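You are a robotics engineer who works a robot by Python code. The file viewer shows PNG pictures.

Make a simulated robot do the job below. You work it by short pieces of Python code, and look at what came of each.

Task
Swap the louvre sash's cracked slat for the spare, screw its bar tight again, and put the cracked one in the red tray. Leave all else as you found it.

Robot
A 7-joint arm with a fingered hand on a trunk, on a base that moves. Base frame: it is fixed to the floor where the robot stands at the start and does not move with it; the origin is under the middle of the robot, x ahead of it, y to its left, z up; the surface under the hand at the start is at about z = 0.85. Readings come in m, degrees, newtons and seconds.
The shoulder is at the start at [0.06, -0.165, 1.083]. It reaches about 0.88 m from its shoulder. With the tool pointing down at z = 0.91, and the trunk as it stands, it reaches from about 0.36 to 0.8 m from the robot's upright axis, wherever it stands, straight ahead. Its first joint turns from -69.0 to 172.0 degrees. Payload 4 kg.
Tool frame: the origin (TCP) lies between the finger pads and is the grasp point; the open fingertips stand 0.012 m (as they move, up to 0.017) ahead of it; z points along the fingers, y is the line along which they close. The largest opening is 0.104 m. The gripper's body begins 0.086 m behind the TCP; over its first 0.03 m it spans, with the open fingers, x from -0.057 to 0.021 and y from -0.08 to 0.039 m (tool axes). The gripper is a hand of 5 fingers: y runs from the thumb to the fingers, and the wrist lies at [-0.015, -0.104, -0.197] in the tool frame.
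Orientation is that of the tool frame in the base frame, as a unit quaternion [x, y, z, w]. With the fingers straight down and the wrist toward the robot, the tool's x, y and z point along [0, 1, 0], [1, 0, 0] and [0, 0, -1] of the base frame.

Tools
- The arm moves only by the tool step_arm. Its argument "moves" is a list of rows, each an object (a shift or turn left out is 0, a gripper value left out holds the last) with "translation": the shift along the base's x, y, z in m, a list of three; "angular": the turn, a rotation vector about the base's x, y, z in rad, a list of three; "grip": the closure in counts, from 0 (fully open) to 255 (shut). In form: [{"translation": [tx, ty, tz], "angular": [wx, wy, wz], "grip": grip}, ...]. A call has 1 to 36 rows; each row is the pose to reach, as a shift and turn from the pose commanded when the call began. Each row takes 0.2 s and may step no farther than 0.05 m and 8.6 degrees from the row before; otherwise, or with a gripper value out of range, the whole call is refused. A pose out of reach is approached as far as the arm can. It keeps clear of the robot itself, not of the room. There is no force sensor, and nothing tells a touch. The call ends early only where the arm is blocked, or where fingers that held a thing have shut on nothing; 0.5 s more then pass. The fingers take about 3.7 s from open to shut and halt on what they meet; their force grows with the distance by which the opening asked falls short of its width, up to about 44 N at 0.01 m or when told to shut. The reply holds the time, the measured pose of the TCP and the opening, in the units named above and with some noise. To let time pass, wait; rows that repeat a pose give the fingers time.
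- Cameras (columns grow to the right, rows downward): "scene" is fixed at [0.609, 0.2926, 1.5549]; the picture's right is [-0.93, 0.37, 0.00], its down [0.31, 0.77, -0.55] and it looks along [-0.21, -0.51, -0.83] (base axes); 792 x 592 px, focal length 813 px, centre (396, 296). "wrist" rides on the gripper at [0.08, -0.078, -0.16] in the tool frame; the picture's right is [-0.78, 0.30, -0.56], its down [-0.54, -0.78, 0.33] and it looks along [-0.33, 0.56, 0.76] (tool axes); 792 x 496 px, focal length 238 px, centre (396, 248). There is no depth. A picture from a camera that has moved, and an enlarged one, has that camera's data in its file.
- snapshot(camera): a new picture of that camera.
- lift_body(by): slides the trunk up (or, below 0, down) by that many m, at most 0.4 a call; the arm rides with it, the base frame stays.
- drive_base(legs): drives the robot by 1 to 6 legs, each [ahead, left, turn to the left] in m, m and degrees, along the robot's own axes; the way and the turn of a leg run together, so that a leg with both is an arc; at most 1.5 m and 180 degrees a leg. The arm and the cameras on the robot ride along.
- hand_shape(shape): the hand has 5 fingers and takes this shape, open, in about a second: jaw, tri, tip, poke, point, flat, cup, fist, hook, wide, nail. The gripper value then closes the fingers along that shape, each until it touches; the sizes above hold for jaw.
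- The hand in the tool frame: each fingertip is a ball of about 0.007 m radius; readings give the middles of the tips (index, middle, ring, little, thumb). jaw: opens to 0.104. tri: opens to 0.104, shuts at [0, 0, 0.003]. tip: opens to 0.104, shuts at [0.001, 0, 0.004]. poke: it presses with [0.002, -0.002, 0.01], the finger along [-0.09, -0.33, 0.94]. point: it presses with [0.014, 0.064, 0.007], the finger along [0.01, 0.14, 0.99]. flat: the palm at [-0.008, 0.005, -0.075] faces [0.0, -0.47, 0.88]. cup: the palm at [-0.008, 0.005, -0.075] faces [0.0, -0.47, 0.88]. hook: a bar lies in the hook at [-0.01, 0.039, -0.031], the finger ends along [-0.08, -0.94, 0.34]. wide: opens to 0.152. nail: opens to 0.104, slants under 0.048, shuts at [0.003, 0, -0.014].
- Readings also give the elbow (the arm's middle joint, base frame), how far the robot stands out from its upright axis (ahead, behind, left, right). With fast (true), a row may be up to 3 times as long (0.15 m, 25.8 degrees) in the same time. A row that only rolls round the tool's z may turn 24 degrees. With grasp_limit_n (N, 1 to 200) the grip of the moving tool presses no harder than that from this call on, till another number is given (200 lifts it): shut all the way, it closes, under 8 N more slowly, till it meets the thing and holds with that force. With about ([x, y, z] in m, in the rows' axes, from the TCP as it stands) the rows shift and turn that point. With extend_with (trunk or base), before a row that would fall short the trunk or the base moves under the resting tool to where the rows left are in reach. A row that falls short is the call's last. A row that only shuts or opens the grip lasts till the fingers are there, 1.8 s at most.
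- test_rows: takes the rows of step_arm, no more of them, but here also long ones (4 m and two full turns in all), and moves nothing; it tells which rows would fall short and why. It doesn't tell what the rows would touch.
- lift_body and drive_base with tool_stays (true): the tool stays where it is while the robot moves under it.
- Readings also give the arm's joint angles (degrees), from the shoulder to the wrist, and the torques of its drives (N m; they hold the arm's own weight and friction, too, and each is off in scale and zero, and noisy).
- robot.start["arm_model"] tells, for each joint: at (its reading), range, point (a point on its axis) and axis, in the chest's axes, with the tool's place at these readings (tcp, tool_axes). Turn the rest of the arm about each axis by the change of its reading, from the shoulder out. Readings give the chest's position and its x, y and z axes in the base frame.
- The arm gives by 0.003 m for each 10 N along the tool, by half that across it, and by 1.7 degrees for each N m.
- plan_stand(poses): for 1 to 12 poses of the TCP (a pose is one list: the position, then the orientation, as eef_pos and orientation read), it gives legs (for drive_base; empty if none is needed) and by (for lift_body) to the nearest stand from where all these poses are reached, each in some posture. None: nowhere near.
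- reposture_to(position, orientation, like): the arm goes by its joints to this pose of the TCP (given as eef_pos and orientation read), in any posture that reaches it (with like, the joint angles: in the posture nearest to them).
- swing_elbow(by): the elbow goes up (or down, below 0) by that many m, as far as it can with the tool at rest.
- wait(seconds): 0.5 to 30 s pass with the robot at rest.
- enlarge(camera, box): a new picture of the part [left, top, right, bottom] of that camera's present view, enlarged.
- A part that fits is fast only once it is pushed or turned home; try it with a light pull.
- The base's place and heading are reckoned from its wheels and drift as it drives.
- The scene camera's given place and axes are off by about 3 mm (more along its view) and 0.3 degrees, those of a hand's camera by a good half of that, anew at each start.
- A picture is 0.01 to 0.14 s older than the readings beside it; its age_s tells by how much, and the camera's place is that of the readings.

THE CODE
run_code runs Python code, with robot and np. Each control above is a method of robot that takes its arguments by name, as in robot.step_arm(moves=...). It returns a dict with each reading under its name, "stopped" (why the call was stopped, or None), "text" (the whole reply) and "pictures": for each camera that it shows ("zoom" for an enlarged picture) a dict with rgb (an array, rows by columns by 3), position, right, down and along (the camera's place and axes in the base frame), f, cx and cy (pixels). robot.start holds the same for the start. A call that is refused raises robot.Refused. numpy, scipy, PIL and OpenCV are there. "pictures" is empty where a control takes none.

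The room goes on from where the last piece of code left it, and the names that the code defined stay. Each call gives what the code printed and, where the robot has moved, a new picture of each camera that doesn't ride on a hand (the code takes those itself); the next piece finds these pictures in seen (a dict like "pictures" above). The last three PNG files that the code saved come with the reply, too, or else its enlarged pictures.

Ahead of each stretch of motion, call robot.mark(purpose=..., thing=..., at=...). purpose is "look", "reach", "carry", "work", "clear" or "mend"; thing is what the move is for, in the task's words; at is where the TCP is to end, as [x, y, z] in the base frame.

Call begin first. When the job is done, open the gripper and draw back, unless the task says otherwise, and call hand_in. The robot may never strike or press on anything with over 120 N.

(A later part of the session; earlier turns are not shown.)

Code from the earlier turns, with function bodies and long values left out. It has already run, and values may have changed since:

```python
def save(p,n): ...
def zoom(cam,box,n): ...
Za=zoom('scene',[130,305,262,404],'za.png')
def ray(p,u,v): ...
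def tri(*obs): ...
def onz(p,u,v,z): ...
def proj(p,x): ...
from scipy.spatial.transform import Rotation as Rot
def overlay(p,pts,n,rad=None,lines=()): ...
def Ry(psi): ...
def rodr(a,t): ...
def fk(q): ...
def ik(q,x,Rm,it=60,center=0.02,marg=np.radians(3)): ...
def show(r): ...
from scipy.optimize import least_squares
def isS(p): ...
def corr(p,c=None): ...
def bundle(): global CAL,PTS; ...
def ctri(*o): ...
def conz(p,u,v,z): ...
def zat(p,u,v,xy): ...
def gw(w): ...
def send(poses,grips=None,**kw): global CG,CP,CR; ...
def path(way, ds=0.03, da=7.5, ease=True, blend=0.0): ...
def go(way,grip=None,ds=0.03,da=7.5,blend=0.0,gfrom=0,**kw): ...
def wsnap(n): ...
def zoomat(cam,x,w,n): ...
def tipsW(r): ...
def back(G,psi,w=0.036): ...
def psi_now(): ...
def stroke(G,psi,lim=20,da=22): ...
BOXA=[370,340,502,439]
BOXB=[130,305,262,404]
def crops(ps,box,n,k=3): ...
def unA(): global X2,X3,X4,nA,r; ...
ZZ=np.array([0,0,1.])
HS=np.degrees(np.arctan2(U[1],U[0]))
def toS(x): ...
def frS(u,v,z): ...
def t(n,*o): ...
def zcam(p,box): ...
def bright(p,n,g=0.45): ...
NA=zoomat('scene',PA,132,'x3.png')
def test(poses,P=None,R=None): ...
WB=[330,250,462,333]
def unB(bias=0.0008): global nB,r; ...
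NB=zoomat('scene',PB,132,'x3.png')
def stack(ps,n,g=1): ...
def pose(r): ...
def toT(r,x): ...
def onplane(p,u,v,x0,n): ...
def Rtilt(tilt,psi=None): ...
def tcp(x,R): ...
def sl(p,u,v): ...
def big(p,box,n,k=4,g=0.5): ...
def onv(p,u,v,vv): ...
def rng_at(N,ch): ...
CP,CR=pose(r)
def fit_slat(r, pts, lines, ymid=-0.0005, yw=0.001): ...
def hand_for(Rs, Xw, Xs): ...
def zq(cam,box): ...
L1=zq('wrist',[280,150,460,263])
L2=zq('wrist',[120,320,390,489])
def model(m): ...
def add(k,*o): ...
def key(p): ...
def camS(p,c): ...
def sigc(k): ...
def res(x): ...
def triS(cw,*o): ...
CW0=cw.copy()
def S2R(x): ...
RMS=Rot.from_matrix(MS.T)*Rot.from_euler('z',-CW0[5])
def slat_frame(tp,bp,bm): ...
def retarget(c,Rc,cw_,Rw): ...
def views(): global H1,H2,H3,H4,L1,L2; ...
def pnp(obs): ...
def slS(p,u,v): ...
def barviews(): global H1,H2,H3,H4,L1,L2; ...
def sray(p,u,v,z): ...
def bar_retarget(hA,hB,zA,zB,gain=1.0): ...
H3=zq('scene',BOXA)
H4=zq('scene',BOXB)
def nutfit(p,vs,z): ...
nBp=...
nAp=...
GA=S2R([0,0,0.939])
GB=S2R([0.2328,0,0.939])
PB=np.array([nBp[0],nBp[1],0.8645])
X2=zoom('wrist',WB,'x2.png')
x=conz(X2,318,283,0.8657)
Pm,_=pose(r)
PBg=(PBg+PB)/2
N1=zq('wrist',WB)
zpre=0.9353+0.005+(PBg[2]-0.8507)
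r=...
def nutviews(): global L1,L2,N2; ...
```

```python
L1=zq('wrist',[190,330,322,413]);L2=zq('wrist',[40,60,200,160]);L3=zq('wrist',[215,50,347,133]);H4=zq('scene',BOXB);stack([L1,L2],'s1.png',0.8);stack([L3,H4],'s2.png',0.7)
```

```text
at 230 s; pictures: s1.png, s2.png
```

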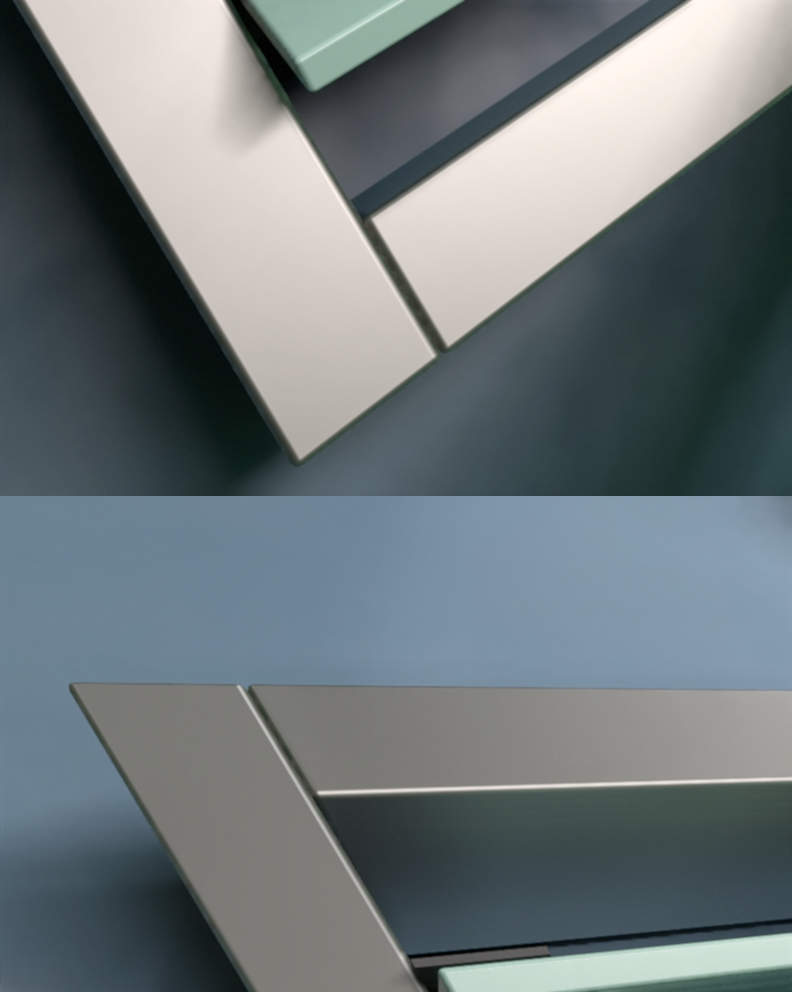

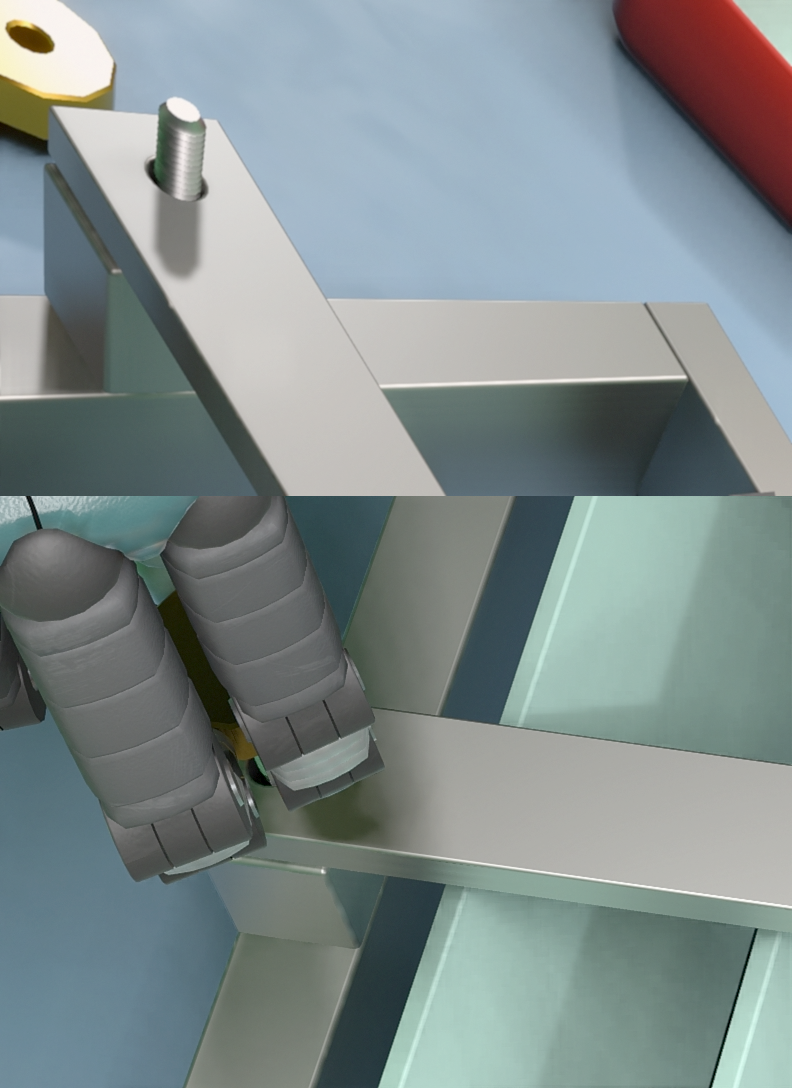

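```python
cw=pnp([('fr_mf',L1,298,464),('in_mf',L1,369,217),('fr_mn',L2,70,188),('in_mn',L2,317,299),('studA',L3,182,109),('fr_pn',L3,708,304),('in_pn',L3,686,379)])
def nutpose(p,cw,hole,verts,ztop):
    q=camS(p,cw);c0=onz(q,*hole,ztop)
    X=np.array([onz(q,*v,ztop) for v in verts])-c0;an=np.arctan2(X[:,1],X[:,0]);a0=np.angle(np.exp(12j*an).mean())/12;k=np.round((an-a0)/(np.pi/6))
    def res(x):
        R=Rot.from_rotvec([x[3],x[4],0]);o=[proj(q,x[:3])-hole,[(x[2]-ztop)/0.0005]]
        for kk,v in zip(k,verts):
            a=x[5]+kk*np.pi/6;o.append(proj(q,x[:3]+R.apply([0.0141*np.cos(a),0.0141*np.sin(a),-0.0006]))-v)
        return np.concatenate(o)
    s=least_squares(res,np.r_[c0,0,0,a0],x_scale=[.001]*3+[.01]*3)
    print('nut top',s.x[:3],'tilt',np.degrees(s.x[3:5]),'flats at %.1f'%((np.degrees(s.x[5])+HS-np.degrees(CW0[5])+15)%30),'rms %.1f'%np.sqrt(np.mean(s.fun**2)));return s.x
x=nutpose(N2,cw,(385,248),[(298,228),(312,181),(348,152),(396,155),(434,181),(459,219),(466,268),(449,317),(415,349),(304,279)],r['eef_pos'][2]+0.0015+cw[2])
x1=nutpose(N1,cw,(383,246),[(293,220),(306,176),(342,150),(390,152),(431,179),(456,218),(464,267),(448,317),(414,349),(299,273)],0.8657)
print(toT(r,onplane(N2,385,248,pose(r)[0]+[0,0,0.0015],ZZ)))
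```

```text
pnp [-0.0002  0.005   0.0002  0.002  -0.0005  0.003 ] [ 0.4 -0.2 -0.8  0.6  0.7  0.3 -0.7 -0.   1.1 -0.5 -1.8 -0.1  0.1 -0.1]
nut top [0.2332 0.0008 0.9532] tilt [0.7748 2.3935] flats at 0.7 rms 2.2
nut top [ 0.3172 -0.0201  0.8651] tilt [-1.6635 -0.4456] flats at 9.2 rms 1.9
[ 0.0017 -0.001  -0.0015]
at 230 s; pictures: none, as the robot has not moved
```

```python
p=CP+RMS.apply([-0.0002,-0.0001,0]);p[2]=0.9412
r=go([(p,CR)],ds=0.003);print(r['fingertips'])
N3=zq('wrist',WB);H4=zq('scene',BOXB);stack([N3,H4],'s1.png',0.6)
```

```text
t 231.6 pos [0.6619, -0.1208, 0.9383] psi 89.8 z [-0.002  0.004 -1.   ] w 0.0193 stopped None
  q [96.3, 43.4, -91.8, 35.7, 127.7, -98.7, -93.2] tau [18.16, 0.19, 4.9, -0.16, 0.41, -0.8, 0.17] elbow [0.3574, -0.1591, 1.1134] chest [0.0453, 0.2247, 1.0834]
[[0.0084, 0.0183, 0.0041], [-0.0083, 0.0148, 0.0035], [-0.0255, -0.0054, -0.0652], [-0.0368, -0.0061, -0.0699], [0.0005, -0.0184, 0.0035]]
at 232 s; pictures: scene, s1.png
```

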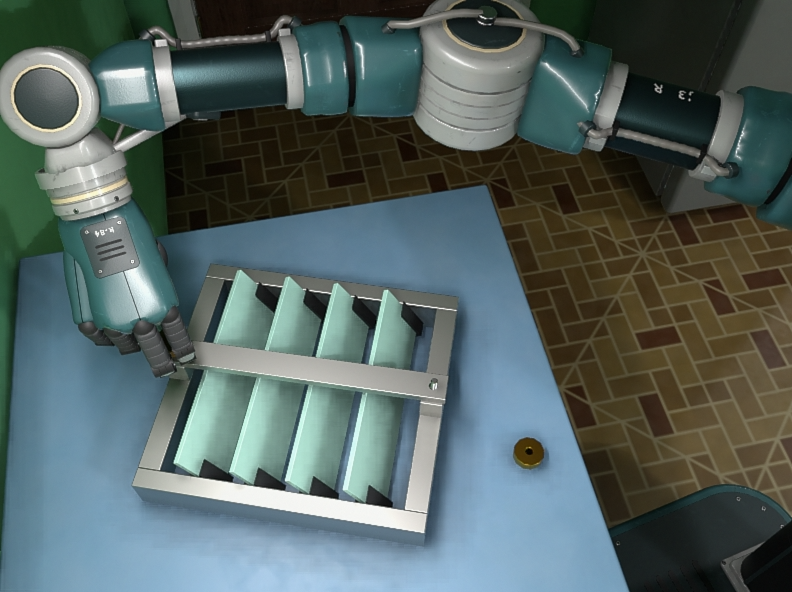

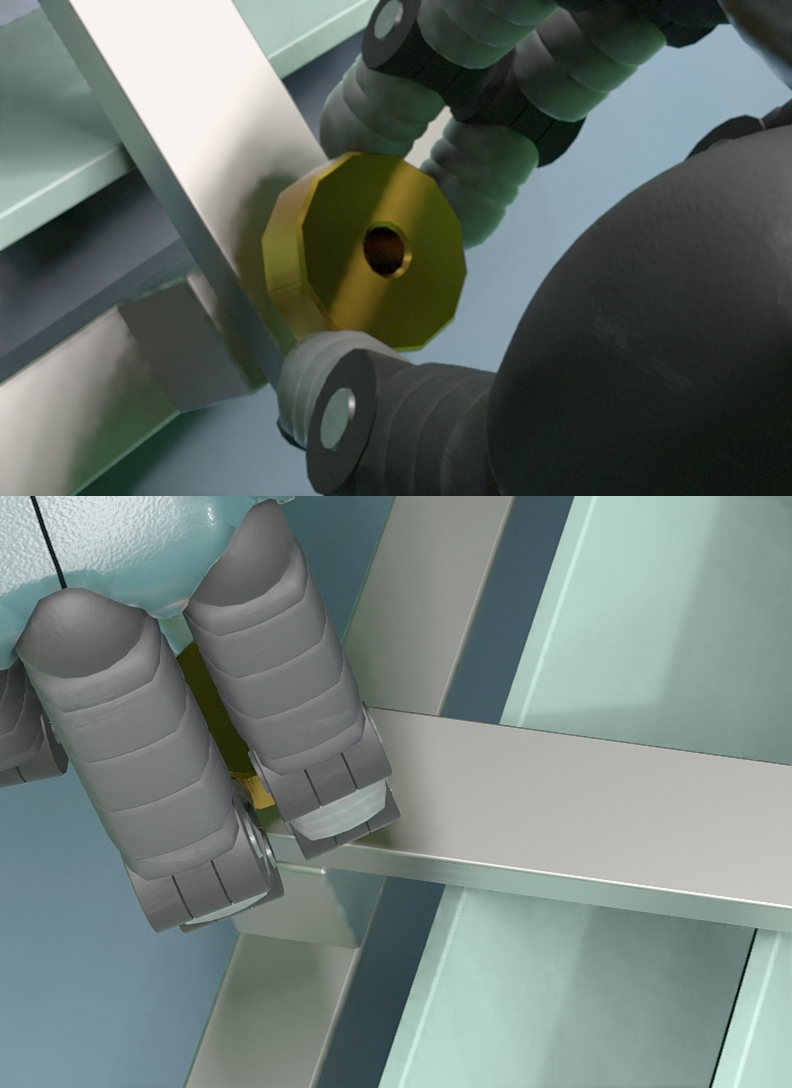

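```python
def arc(C,off,psi0,psi1,z0,z1,da=18):
    T=abs(psi1-psi0)/da;n=max(int(np.ceil(T-1)),1);w=np.r_[0.5,np.ones(n),0.5];fs=np.cumsum(w)/w.sum();out=[]
    for f in fs:
        R=Ry(psi0+(psi1-psi0)*f);p=np.array([C[0],C[1],0])-R.apply([off[0],off[1],0]);p[2]=z0+(z1-z0)*f;out.append((p,R))
    return out
off=(0.0014,-0.0006);CB=CP+CR.apply([*off,0]);print(CB,GB);CB=(CB+GB)/2
robot.mark(purpose='work',thing='far nut of the bar',at=GB.tolist())
r=send(arc(CB,off,90,-120,CP[2],CP[2]-0.0007,da=16));print(r['fingertips'])
N3=zq('wrist',WB);H4=zq('scene',BOXB);stack([N3,H4],'s1.png',0.6)
```

```text
[ 0.659  -0.1199  0.9412] [ 0.6606 -0.1193  0.9391]
t 234.9 pos [0.6581, -0.118, 0.9391] psi -120.1 z [ 0.0042 -0.0074 -1.    ] w 0.0184 stopped None
  q [106.3, 33.0, -113.7, 56.6, 83.9, -113.3, 135.8] tau [21.34, -0.26, 5.03, -3.64, -1.35, -0.95, 0.24] elbow [0.3854, -0.1058, 1.1591] chest [0.0464, 0.2261, 1.0828]
[[0.0075, 0.0167, 0.0044], [-0.0083, 0.0148, 0.0035], [-0.0255, -0.0054, -0.0652], [-0.0368, -0.0061, -0.0699], [-0.0012, -0.0187, 0.0037]]
at 235 s; pictures: scene, s1.png
```

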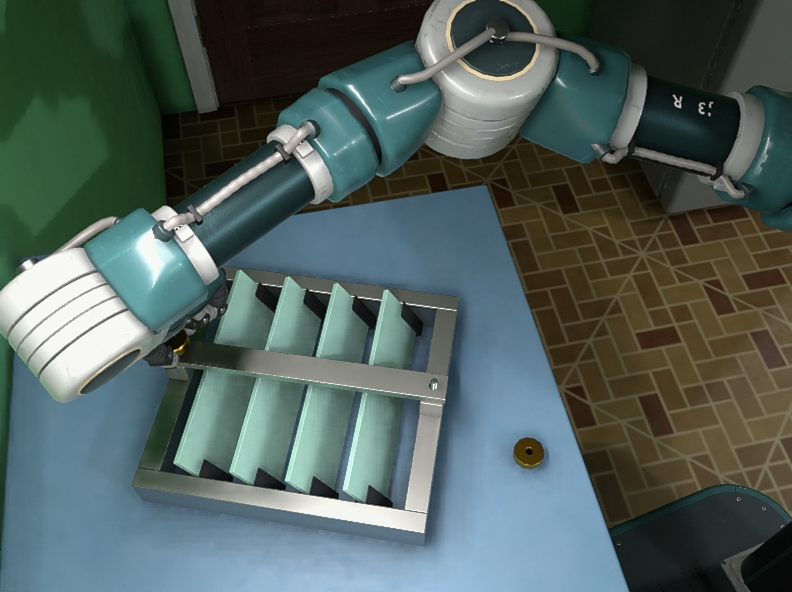

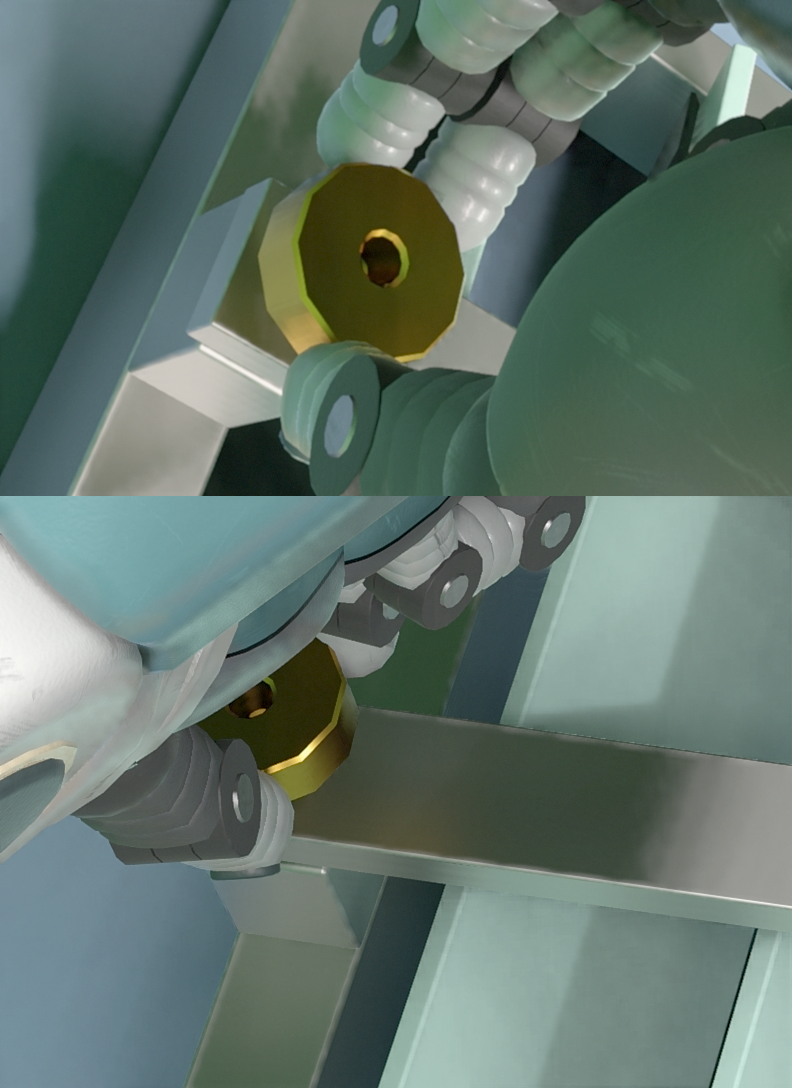

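```python
TB=[H4];print(CB)
CB=np.array([0.6598,-0.1194,0])
def tight(C,z,p0,p1,box,lst,lim=15,pend=None,da=20):
    global r
    r=send([(CP,CR)]+arc(C,(0.0003,-0.0005),psi_now(),p0,CP[2],z,da=22),[gw(0.036)]+[None]*35);assert not r['stopped']
    pe=p1 if pend is None else pend
    r=send([(CP,CR)]+arc(C,(0.0003,-0.0005),p0,pe,z,z-0.001*abs(pe-p0)/360-0.0002,da=da),[255]+[None]*35,grasp_limit_n=lim);print(r['fingertips']);assert not r['stopped']
    lst.append(zq('scene',box))
for i in range(3):tight(CB,0.9385+0.003-0.00058*i,90,-120,BOXB,TB)
crops(TB+[Za],(190,130,370,330),'cs.png',2);N3=zoom('wrist',WB,'x2.png')
```

```text
[ 0.6598 -0.1196  0.9401]
t 238.9 pos [0.6602, -0.1196, 0.9418] psi 90.0 z [-0.002  0.004 -1.   ] w 0.0366 stopped None
  q [95.2, 43.2, -88.4, 35.3, 125.3, -99.8, -92.8] tau [19.61, -0.61, 5.12, 0.64, 0.59, -0.16, 0.03] elbow [0.3595, -0.1548, 1.1099] chest [0.0446, 0.2249, 1.0823]
t 242.8 pos [0.6589, -0.1181, 0.941] psi -119.5 z [ 0.0018 -0.0088 -1.    ] w 0.0199 stopped None
  q [106.3, 32.7, -114.3, 56.2, 84.1, -112.8, 135.1] tau [20.78, 0.57, 4.4, -3.56, -1.6, -0.74, 0.21] elbow [0.3849, -0.1039, 1.157] chest [0.0449, 0.2266, 1.0835]
[[0.0086, 0.0166, 0.0034], [-0.0093, 0.016, 0.0044], [-0.0251, -0.0037, -0.0652], [-0.0371, -0.0057, -0.07], [-0.0004, -0.0183, 0.0036]]
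t 246.6 pos [0.6591, -0.1183, 0.9411] psi 90.2 z [-0.     0.004 -1.   ] w 0.0371 stopped None
  q [94.8, 43.5, -87.3, 36.0, 124.5, -99.8, -92.7] tau [19.74, -1.31, 4.8, 0.2, 0.53, -0.2, 0.09] elbow [0.3576, -0.1574, 1.1097] chest [0.0438, 0.2254, 1.0839]
t 250.7 pos [0.6611, -0.119, 0.9394] psi -119.5 z [ 0.0039 -0.001  -1.    ] w 0.0204 stopped None
  q [105.7, 32.9, -113.0, 55.9, 83.2, -113.1, 134.8] tau [19.57, 0.03, 4.18, -3.28, -1.41, -0.74, 0.27] elbow [0.3878, -0.1065, 1.1559] chest [0.0441, 0.2271, 1.0844]
[[0.0084, 0.0159, 0.0037], [-0.0092, 0.0156, 0.0036], [-0.0247, -0.0041, -0.0656], [-0.0372, -0.0057, -0.0709], [-0.0012, -0.0184, 0.0029]]
t 254.5 pos [0.6603, -0.1204, 0.9401] psi 89.9 z [ 0.     0.004 -1.   ] w 0.0366 stopped None
  q [94.6, 43.6, -87.2, 35.8, 124.4, -99.6, -92.7] tau [19.68, -1.24, 4.86, 0.13, 0.54, -0.21, 0.07] elbow [0.3599, -0.1571, 1.1059] chest [0.0441, 0.2247, 1.0856]
t 258.5 pos [0.6596, -0.1188, 0.9388] psi -119.9 z [ 0.0028 -0.0049 -1.    ] w 0.021 stopped None
  q [105.7, 32.9, -113.1, 56.2, 83.2, -113.2, 135.2] tau [20.93, 0.34, 4.62, -3.98, -1.64, -0.92, 0.25] elbow [0.388, -0.1111, 1.1523] chest [0.0459, 0.2265, 1.0818]
[[0.008, 0.0176, 0.0035], [-0.0088, 0.0159, 0.0032], [-0.0249, -0.0044, -0.0663], [-0.0358, -0.0056, -0.0702], [0.0007, -0.0191, 0.0032]]
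at 258 s; pictures: scene, cs.png, x2.png
```

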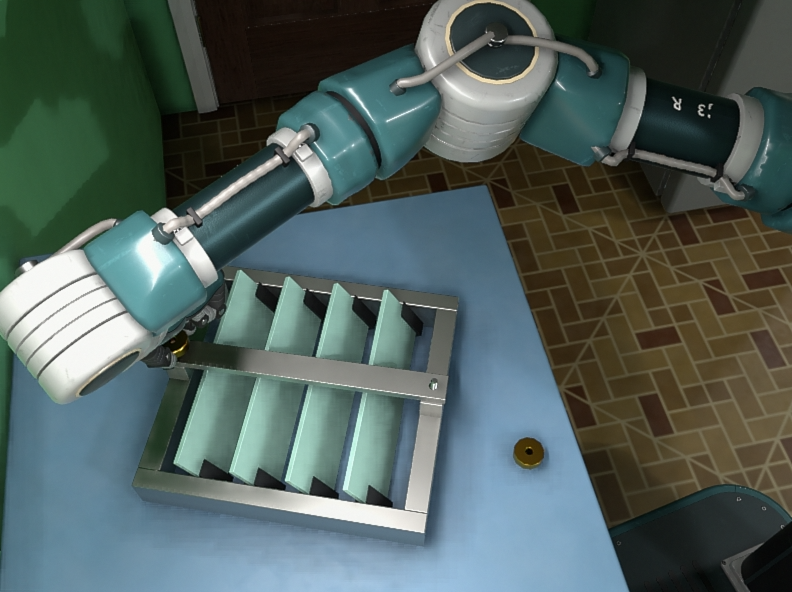

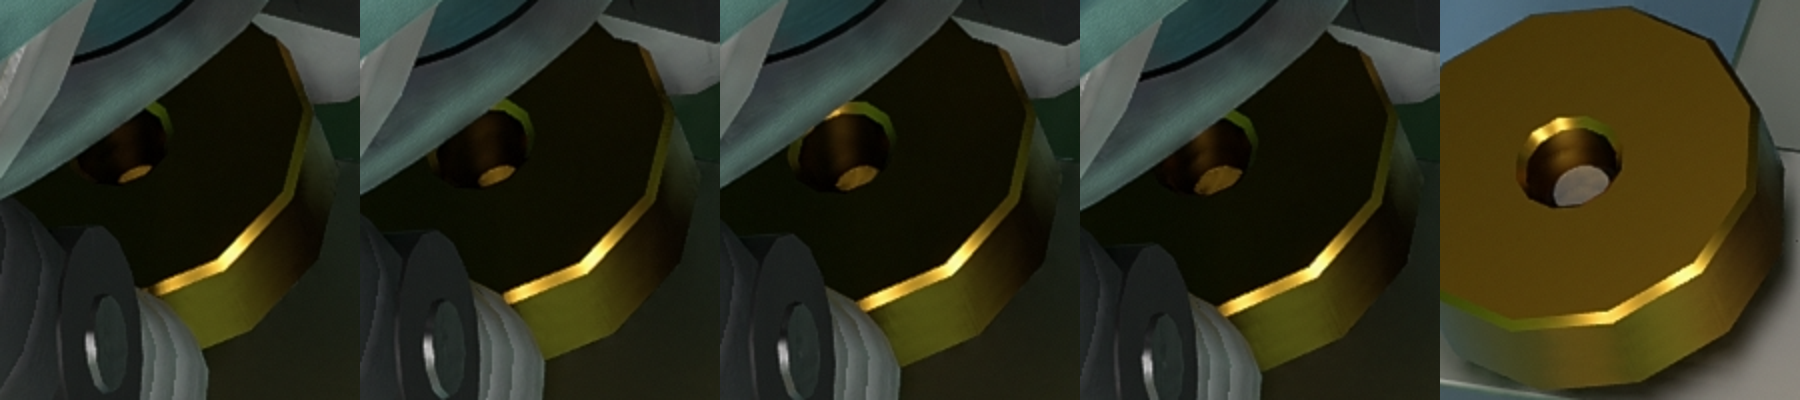

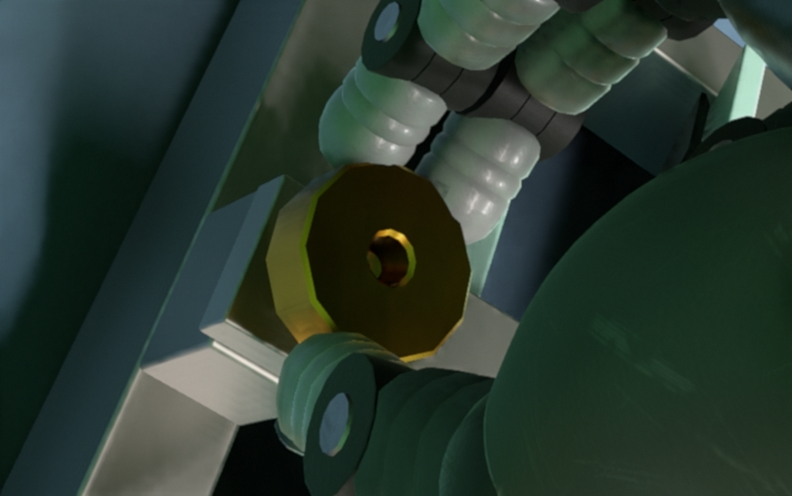

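```python
for i in range(2):tight(CB,0.9385+0.0017-0.00058*i,90,-120,BOXB,TB)
crops(TB[-3:]+[Za],(220,170,300,250),'cs.png',5);N3=zoom('wrist',WB,'x2.png');save(TB[-1],'x3.png')
```

```text
t 262.4 pos [0.6595, -0.1203, 0.9385] psi 90.1 z [-0.     0.002 -1.   ] w 0.0366 stopped None
  q [94.8, 43.4, -87.5, 35.6, 124.5, -99.7, -92.9] tau [19.69, -1.39, 5.02, 0.26, 0.58, -0.23, 0.06] elbow [0.3589, -0.1568, 1.1042] chest [0.0451, 0.2239, 1.0839]
t 266.2 pos [0.6597, -0.1187, 0.9386] psi -119.4 z [ 0.0023 -0.0068 -1.    ] w 0.0187 stopped None
  q [105.6, 33.1, -112.9, 56.4, 82.9, -113.3, 135.1] tau [20.58, 0.31, 4.8, -3.58, -1.47, -0.88, 0.27] elbow [0.3861, -0.1057, 1.1568] chest [0.0445, 0.228, 1.0838]
[[0.0085, 0.0165, 0.005], [-0.008, 0.0156, 0.0038], [-0.0242, -0.0046, -0.0654], [-0.0365, -0.0054, -0.0703], [-0.0008, -0.0183, 0.0031]]
t 270.1 pos [0.6593, -0.1192, 0.939] psi 90.3 z [ 0.004  0.006 -1.   ] w 0.0374 stopped None
  q [94.8, 43.5, -87.9, 35.9, 125.0, -99.5, -93.1] tau [19.68, -1.16, 5.19, 0.47, 0.57, -0.23, 0.1] elbow [0.3594, -0.1564, 1.1053] chest [0.0438, 0.2246, 1.0845]
t 273.9 pos [0.6595, -0.1188, 0.9376] psi -120.1 z [-0.0005 -0.0019 -1.    ] w 0.0206 stopped None
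  q [105.9, 32.8, -113.8, 55.9, 84.0, -113.1, 135.3] tau [19.58, -0.45, 4.89, -2.81, -0.78, -1.11, 0.09] elbow [0.3882, -0.1049, 1.1568] chest [0.0442, 0.2258, 1.0839]
[[0.0086, 0.016, 0.0041], [-0.0093, 0.0152, 0.0027], [-0.0251, -0.0056, -0.065], [-0.0373, -0.0063, -0.0699], [0.0002, -0.0187, 0.0018]]
at 274 s; pictures: scene, cs.png, x2.png, x3.png
```

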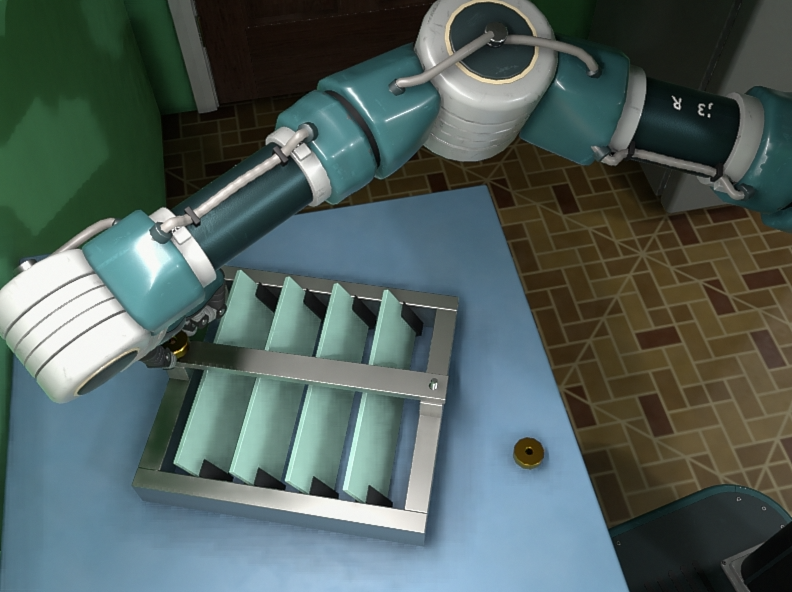

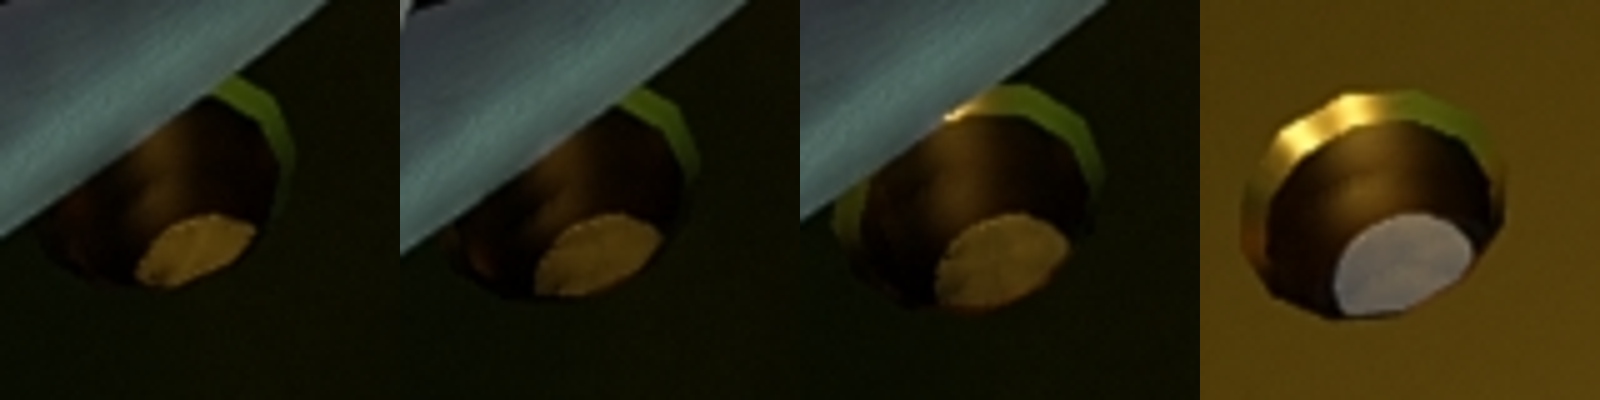

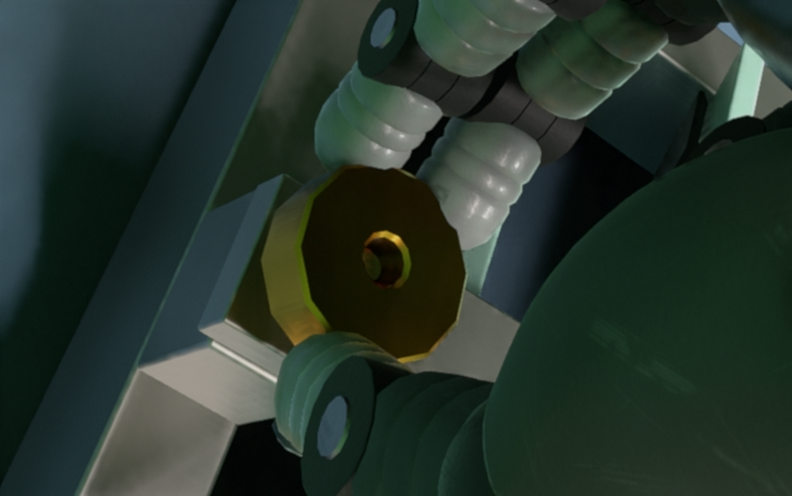

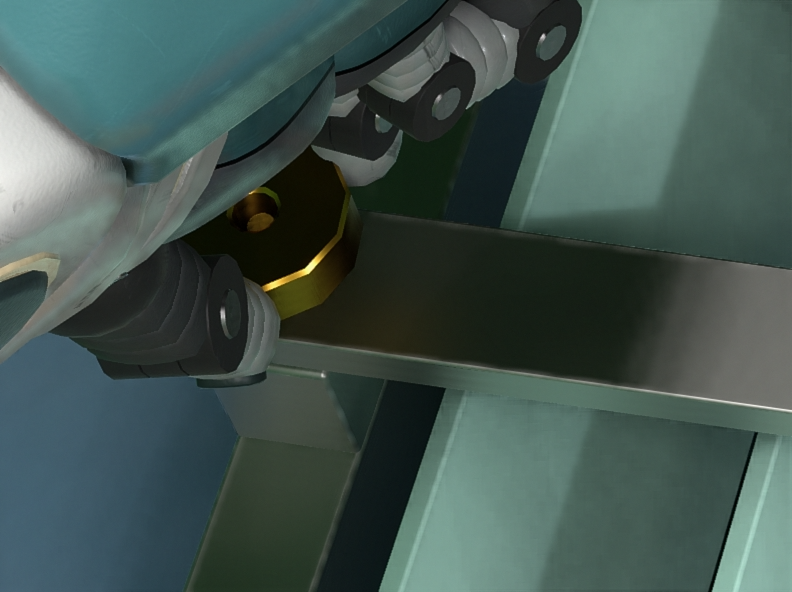

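```python
import cv2
from scipy.ndimage import map_coordinates
def nutphase(p,r,ztop=None):
    # yaw of the flats (mod 30) in the base frame, from the top face's far silhouette
    a=np.asarray(p['rgb']).astype(np.float32);sc=cv2.GaussianBlur((np.minimum(a[...,0]*1.15,a[...,1]*1.3)-a[...,2])/(a.max(2)+6),(0,0),1.0)
    P,R=pose(r);z=P[2]+0.001 if ztop is None else ztop;q=corr(p);c=np.array([P[0],P[1],z])
    d=c-q['position'];h=np.arctan2(d[1],d[0]);pts=[]
    for th in h+np.radians(np.arange(-85,86,1.0)):
        rs=np.arange(0.009,0.019,0.00005);X=c+np.outer(rs,[np.cos(th),np.sin(th),0]);uv=np.array([proj(q,x) for x in X[[0,-1]]]);uv=uv[0]+np.outer(np.linspace(0,1,len(rs)),uv[1]-uv[0])
        v=map_coordinates(sc,[uv[:,1],uv[:,0]],order=1);g=np.gradient(v);i=np.argmin(g)
        if v[max(i-12,0)]-v[min(i+12,len(v)-1)]>0.25:pts.append(onz(q,*uv[i],z)[:2])
    pts=np.array(pts);best=None
    def res(x):
        d=pts-x[:2];an=np.arctan2(d[:,1],d[:,0])-x[2];an=(an+np.pi/12)%(np.pi/6)-np.pi/12
        return (np.linalg.norm(d,axis=1)*np.cos(an)-x[3])/0.0001
    for a0 in np.radians(np.arange(0,30,5)):
        s=least_squares(res,[c[0],c[1],a0,0.0137],x_scale=[.001,.001,.1,.001],loss='cauchy')
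        if best is None or s.cost<best.cost:best=s
    y=R.apply([0,1,0]);psi=np.degrees(np.arctan2(y[1],y[0]));ph=np.degrees(best.x[2])%30
    print('nut centre',best.x[:2],'apothem %.4f'%best.x[3],'flats %.1f'%ph,'rel. to hand %.1f'%((ph-psi+15)%30-15),'cost %.2f'%(best.cost/len(pts)),len(pts));return ph
ph=nutphase(N3,r,0.940)
p0=90+((ph-90+15)%30-15)
tight(CB,0.9392,p0,-120,BOXB,TB,lim=22,pend=-65,da=18)
N3=zoom('wrist',WB,'x2.png');nutphase(N3,r,0.9395)
```

```text
nut centre [ 0.6615 -0.1168] apothem 0.0138 flats 4.2 rel. to hand 4.3 cost 0.85 171
t 277.9 pos [0.66, -0.1194, 0.9376] psi 94.2 z [-0.0022  0.0059 -1.    ] w 0.0365 stopped None
  q [95.8, 40.6, -91.8, 30.7, 127.4, -102.5, -98.6] tau [20.29, -1.35, 4.16, 0.13, 0.52, -0.3, 0.0] elbow [0.3679, -0.1438, 1.112] chest [0.0448, 0.224, 1.0837]
t 281.3 pos [0.6591, -0.1196, 0.937] psi -64.8 z [ 0.0039  0.0009 -1.    ] w 0.0183 stopped None
  q [110.4, 50.3, -111.4, 86.7, 66.3, -91.0, 99.3] tau [17.67, -2.5, 7.86, -3.3, -1.56, -0.14, 0.19] elbow [0.3178, -0.1841, 1.1579] chest [0.0437, 0.2264, 1.0832]
[[0.0087, 0.0157, 0.0038], [-0.0088, 0.0153, 0.0032], [-0.0254, -0.0052, -0.065], [-0.037, -0.0059, -0.0693], [-0.0013, -0.0183, 0.0029]]
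nut centre [ 0.6583 -0.1161] apothem 0.0138 flats 0.1 rel. to hand 4.9 cost 0.96 171
at 281 s; pictures: scene, x2.png
```

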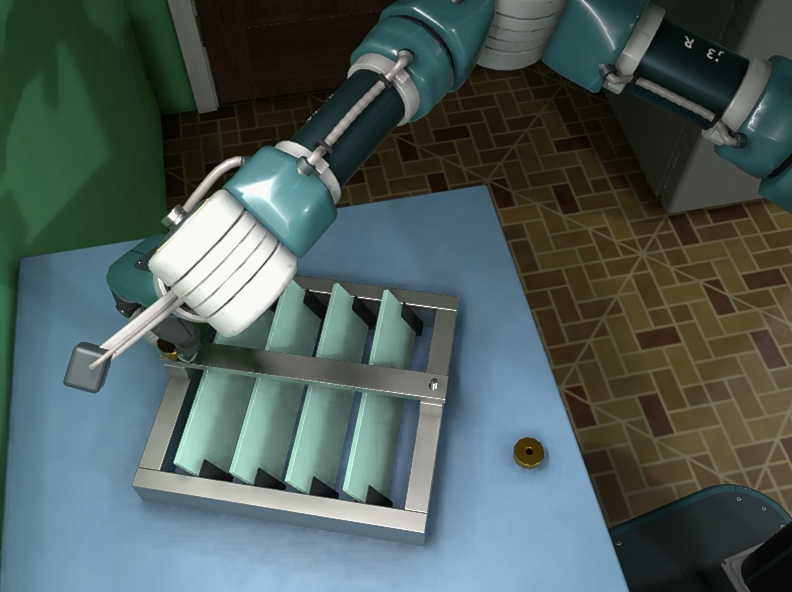

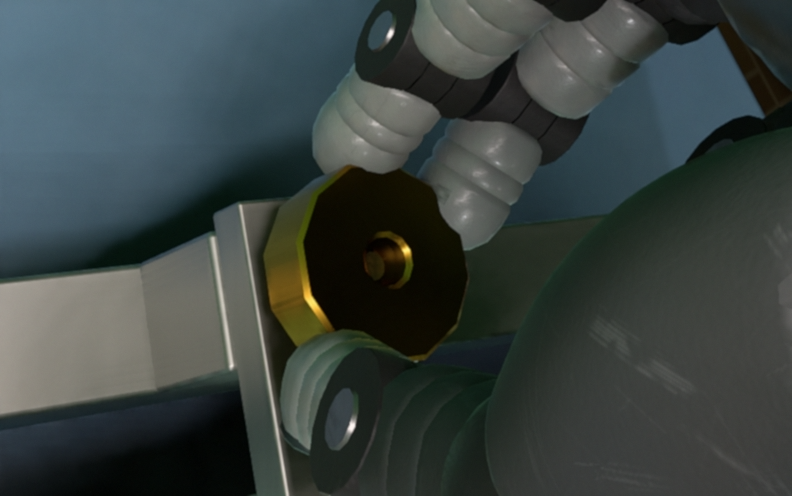

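```python
def step_turn(C,d,z=None,**kw):
    global r,N3
    a=psi_now();r=send(arc(C,(0.0003,-0.0005),a,a+d,CP[2],CP[2] if z is None else z,da=10),**kw);print(r['fingertips'])
    N3=zq('wrist',WB);return nutphase(N3,r,0.9395)
ph=0.1;NS=[N3]
for i in range(3):
    p2=step_turn(CB,-19);NS.append(N3);d=(ph-p2+5)%30-5;print('nut turned',round(d,1));ph=p2
    if d<8:break
crops(NS,(240,90,560,400),'cs.png',1);H4=zoom('scene',BOXB,'x3.png')
```

```text
t 282.3 pos [0.6589, -0.1197, 0.937] psi -83.7 z [ 0.0021 -0.0019 -1.    ] w 0.0182 stopped None
  q [107.9, 44.4, -109.9, 78.4, 69.7, -101.0, 112.7] tau [19.25, -1.49, 7.4, -2.52, -1.44, -0.26, 0.22] elbow [0.3454, -0.1615, 1.1552] chest [0.0437, 0.2264, 1.0832]
[[0.0087, 0.0157, 0.0038], [-0.0088, 0.0153, 0.0032], [-0.0244, -0.004, -0.0651], [-0.037, -0.0059, -0.0693], [0.0005, -0.0177, 0.0026]]
nut centre [ 0.6584 -0.1169] apothem 0.0127 flats 9.9 rel. to hand 3.6 cost 1.03 171
nut turned 20.2
t 283.3 pos [0.6589, -0.1194, 0.9371] psi -102.6 z [ 0.0038 -0.0024 -1.    ] w 0.0175 stopped None
  q [105.9, 38.6, -109.6, 67.9, 75.0, -108.8, 125.3] tau [19.62, -0.74, 6.22, -3.19, -1.54, -0.65, 0.19] elbow [0.3679, -0.1358, 1.1554] chest [0.0438, 0.2266, 1.0835]
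[[0.0099, 0.0152, 0.0038], [-0.0088, 0.0153, 0.0032], [-0.0244, -0.004, -0.0651], [-0.037, -0.0059, -0.0693], [-0.0004, -0.0181, 0.0031]]
nut centre [ 0.6615 -0.1168] apothem 0.0140 flats 19.5 rel. to hand 2.1 cost 1.10 171
nut turned 20.5
t 284.2 pos [0.659, -0.1192, 0.9371] psi -121.7 z [ 0.0033 -0.003  -1.    ] w 0.0176 stopped None
  q [106.3, 32.2, -115.1, 55.0, 85.5, -112.8, 136.5] tau [21.43, -0.81, 4.75, -3.3, -1.1, -0.75, 0.19] elbow [0.3854, -0.104, 1.1582] chest [0.0457, 0.2262, 1.0832]
[[0.0099, 0.0152, 0.0038], [-0.0088, 0.0153, 0.0032], [-0.0244, -0.004, -0.0651], [-0.037, -0.0059, -0.0693], [-0.0004, -0.0181, 0.0031]]
nut centre [ 0.6617 -0.1181] apothem 0.0140 flats 2.6 rel. to hand 4.3 cost 0.98 171
nut turned 16.8
at 284 s; pictures: scene, cs.png, x3.png
```

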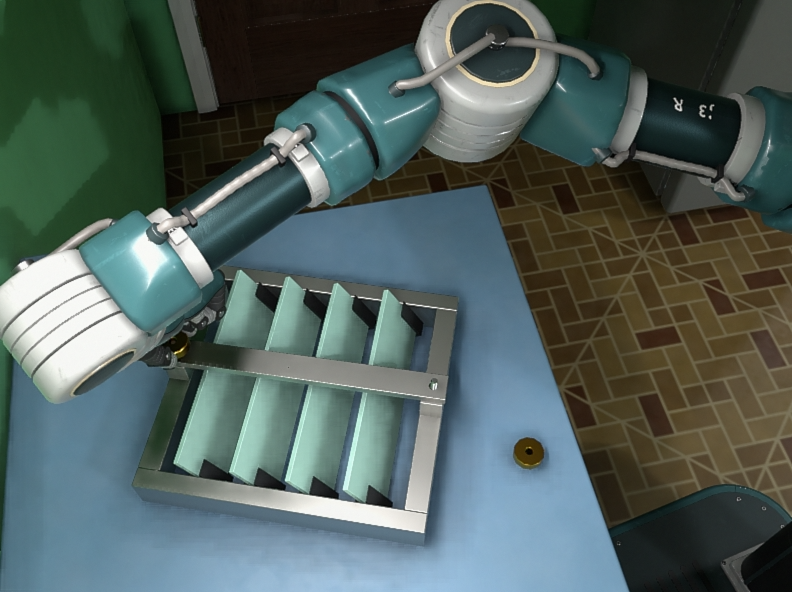

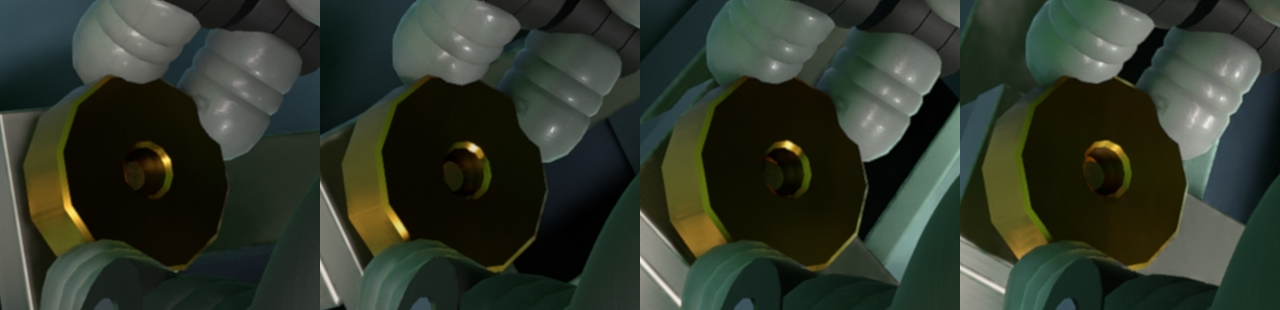

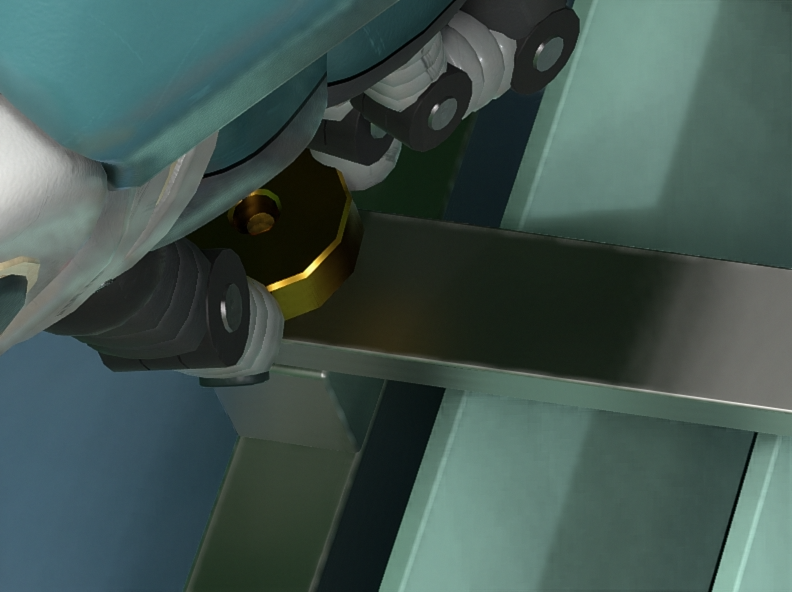

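```python
TB.append(H4)
r=send([(CP,CR)]+arc(CB,(0.0003,-0.0005),psi_now(),30,CP[2],0.9392,da=22),[gw(0.036)]+[None]*35)
r=send([(CP,CR)],[255],grasp_limit_n=22)
N3=zq('wrist',WB);ph=nutphase(N3,r,0.9395);NS=[N3];SS=[zq('scene',BOXB)]
for i in range(4):
    p2=step_turn(CB,-19);NS.append(N3);SS.append(zq('scene',BOXB));d=(ph-p2+5)%30-5;print('nut turned',round(d,1));ph=p2
    if d<10:break
crops(NS,(240,90,560,400),'cs.png',1);crops(SS,(140,110,400,400),'ce.png',1);crops([TB[-3],TB[-1],SS[-1],Za],(220,170,300,250),'cr.png',4)
```

```text
t 288.2 pos [0.6604, -0.1205, 0.9386] psi 30.0 z [-0.0007  0.0027 -1.    ] w 0.037 stopped None
  q [108.0, 64.2, -106.7, 78.5, 109.8, -55.9, -20.5] tau [15.77, -4.27, 8.53, -0.98, 0.2, 0.57, 0.03] elbow [0.2578, -0.2357, 1.13] chest [0.0443, 0.2256, 1.0838]
t 290.0 pos [0.6609, -0.1203, 0.9387] psi 30.0 z [-0.0007  0.0027 -1.    ] w 0.0194 stopped None
  q [108.0, 64.1, -106.7, 78.4, 109.8, -55.9, -20.5] tau [14.83, -3.57, 8.28, -1.37, 0.03, 0.63, 0.04] elbow [0.2573, -0.2354, 1.1293] chest [0.0442, 0.2258, 1.0838]
nut centre [ 0.6587 -0.1192] apothem 0.0133 flats 2.6 rel. to hand 2.6 cost 0.73 171
t 291.1 pos [0.6608, -0.1194, 0.9391] psi 11.2 z [ 0.0013  0.0015 -1.    ] w 0.0189 stopped None
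  q [111.8, 65.3, -110.7, 86.3, 92.8, -53.2, 10.1] tau [14.97, -4.79, 8.99, -1.43, -0.48, 1.14, 0.06] elbow [0.2473, -0.2341, 1.1368] chest [0.0439, 0.226, 1.0838]
[[0.0088, 0.0156, 0.0036], [-0.0089, 0.0144, 0.0037], [-0.0252, -0.0038, -0.066], [-0.0369, -0.006, -0.0706], [-0.0013, -0.0193, 0.0032]]
nut centre [ 0.6581 -0.1187] apothem 0.0133 flats 18.3 rel. to hand 7.1 cost 0.70 171
nut turned 14.3
t 292.2 pos [0.6589, -0.1217, 0.9385] psi -8.2 z [ 0.0032  0.0054 -1.    ] w 0.0162 stopped None
  q [115.2, 63.9, -114.9, 91.5, 77.7, -57.3, 40.2] tau [14.43, -5.74, 9.28, -2.18, -0.45, 0.87, 0.21] elbow [0.2528, -0.2326, 1.1471] chest [0.0436, 0.2248, 1.084]
[[0.0101, 0.015, 0.0036], [-0.0102, 0.0124, 0.0035], [-0.0252, -0.0038, -0.066], [-0.0369, -0.006, -0.0706], [-0.0029, -0.0181, 0.0016]]
nut centre [ 0.6581 -0.1185] apothem 0.0134 flats 13.3 rel. to hand -8.5 cost 0.82 171
nut turned 5.0
at 292 s; pictures: scene, cs.png, ce.png, cr.png
```

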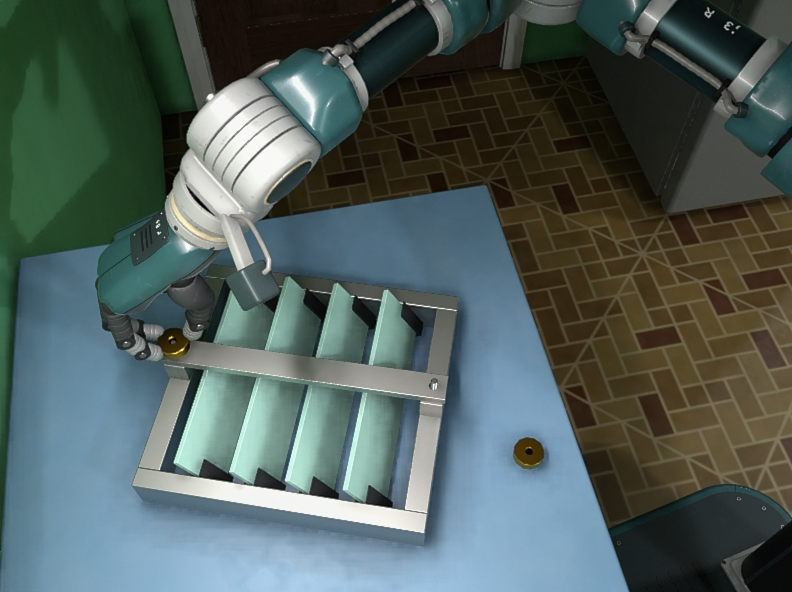

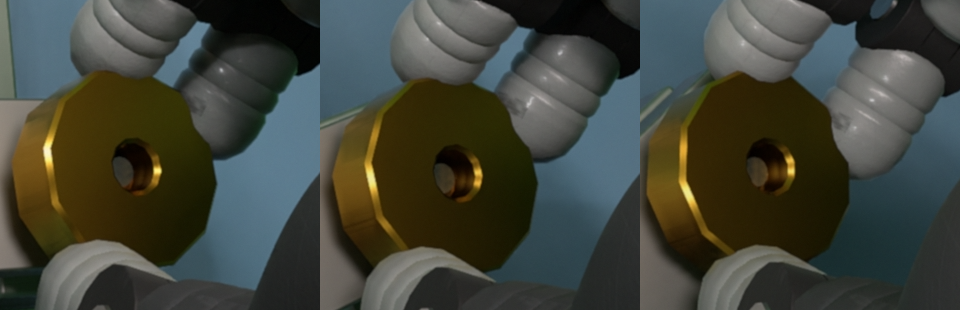

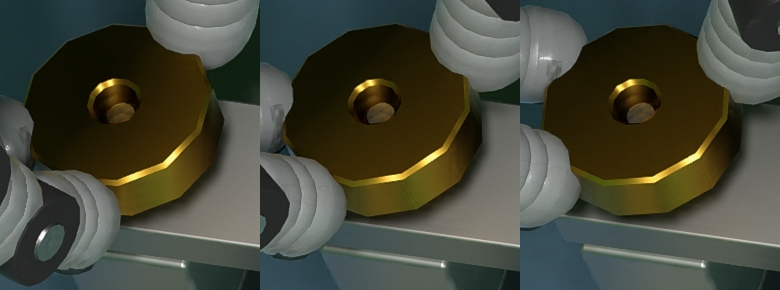

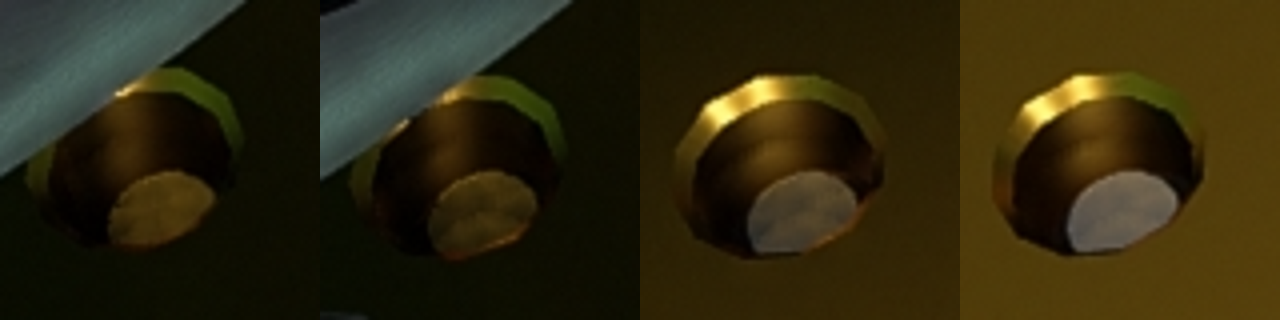

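```python
def shift(p,q,box):
    def f(p):
        a=np.asarray(p['rgb']).astype(np.float32).sum(2);a=np.log(cv2.GaussianBlur(a,(0,0),1.0)+15)
        return np.hypot(cv2.Sobel(a,cv2.CV_32F,1,0),cv2.Sobel(a,cv2.CV_32F,0,1))
    A_,B_=f(p),f(q);T=B_[box[1]:box[3],box[0]:box[2]];m=16
    c=cv2.matchTemplate(A_[box[1]-m:box[3]+m,box[0]-m:box[2]+m],T,cv2.TM_CCOEFF_NORMED);j,i=np.unravel_index(c.argmax(),c.shape)
    sub=lambda a,b,c_:0.5*(a-c_)/(a-2*b+c_)
    return np.array([i-m+sub(*c[j,i-1:i+2]),j-m+sub(*c[j-1:j+2,i]),c.max()])
print('hole',shift(SS[-1],Za,(226,183,285,208)),'stud',shift(SS[-1],Za,(246,210,274,222)),'rim',shift(SS[-1],Za,(215,250,345,330)),'top',shift(SS[-1],Za,(215,128,310,155)),'post',shift(SS[-1],Za,(300,368,370,460)))
save(SS[-1],'x3.png')
```

```text
hole [-0.0066  0.241   0.8869] stud [-0.2355  0.1201  0.9655] rim [-0.931   0.9248  0.9251] top [0.2126 1.8355 0.9236] post [-0.0671  0.0712  0.799 ]
at 292 s; pictures: x3.png
```

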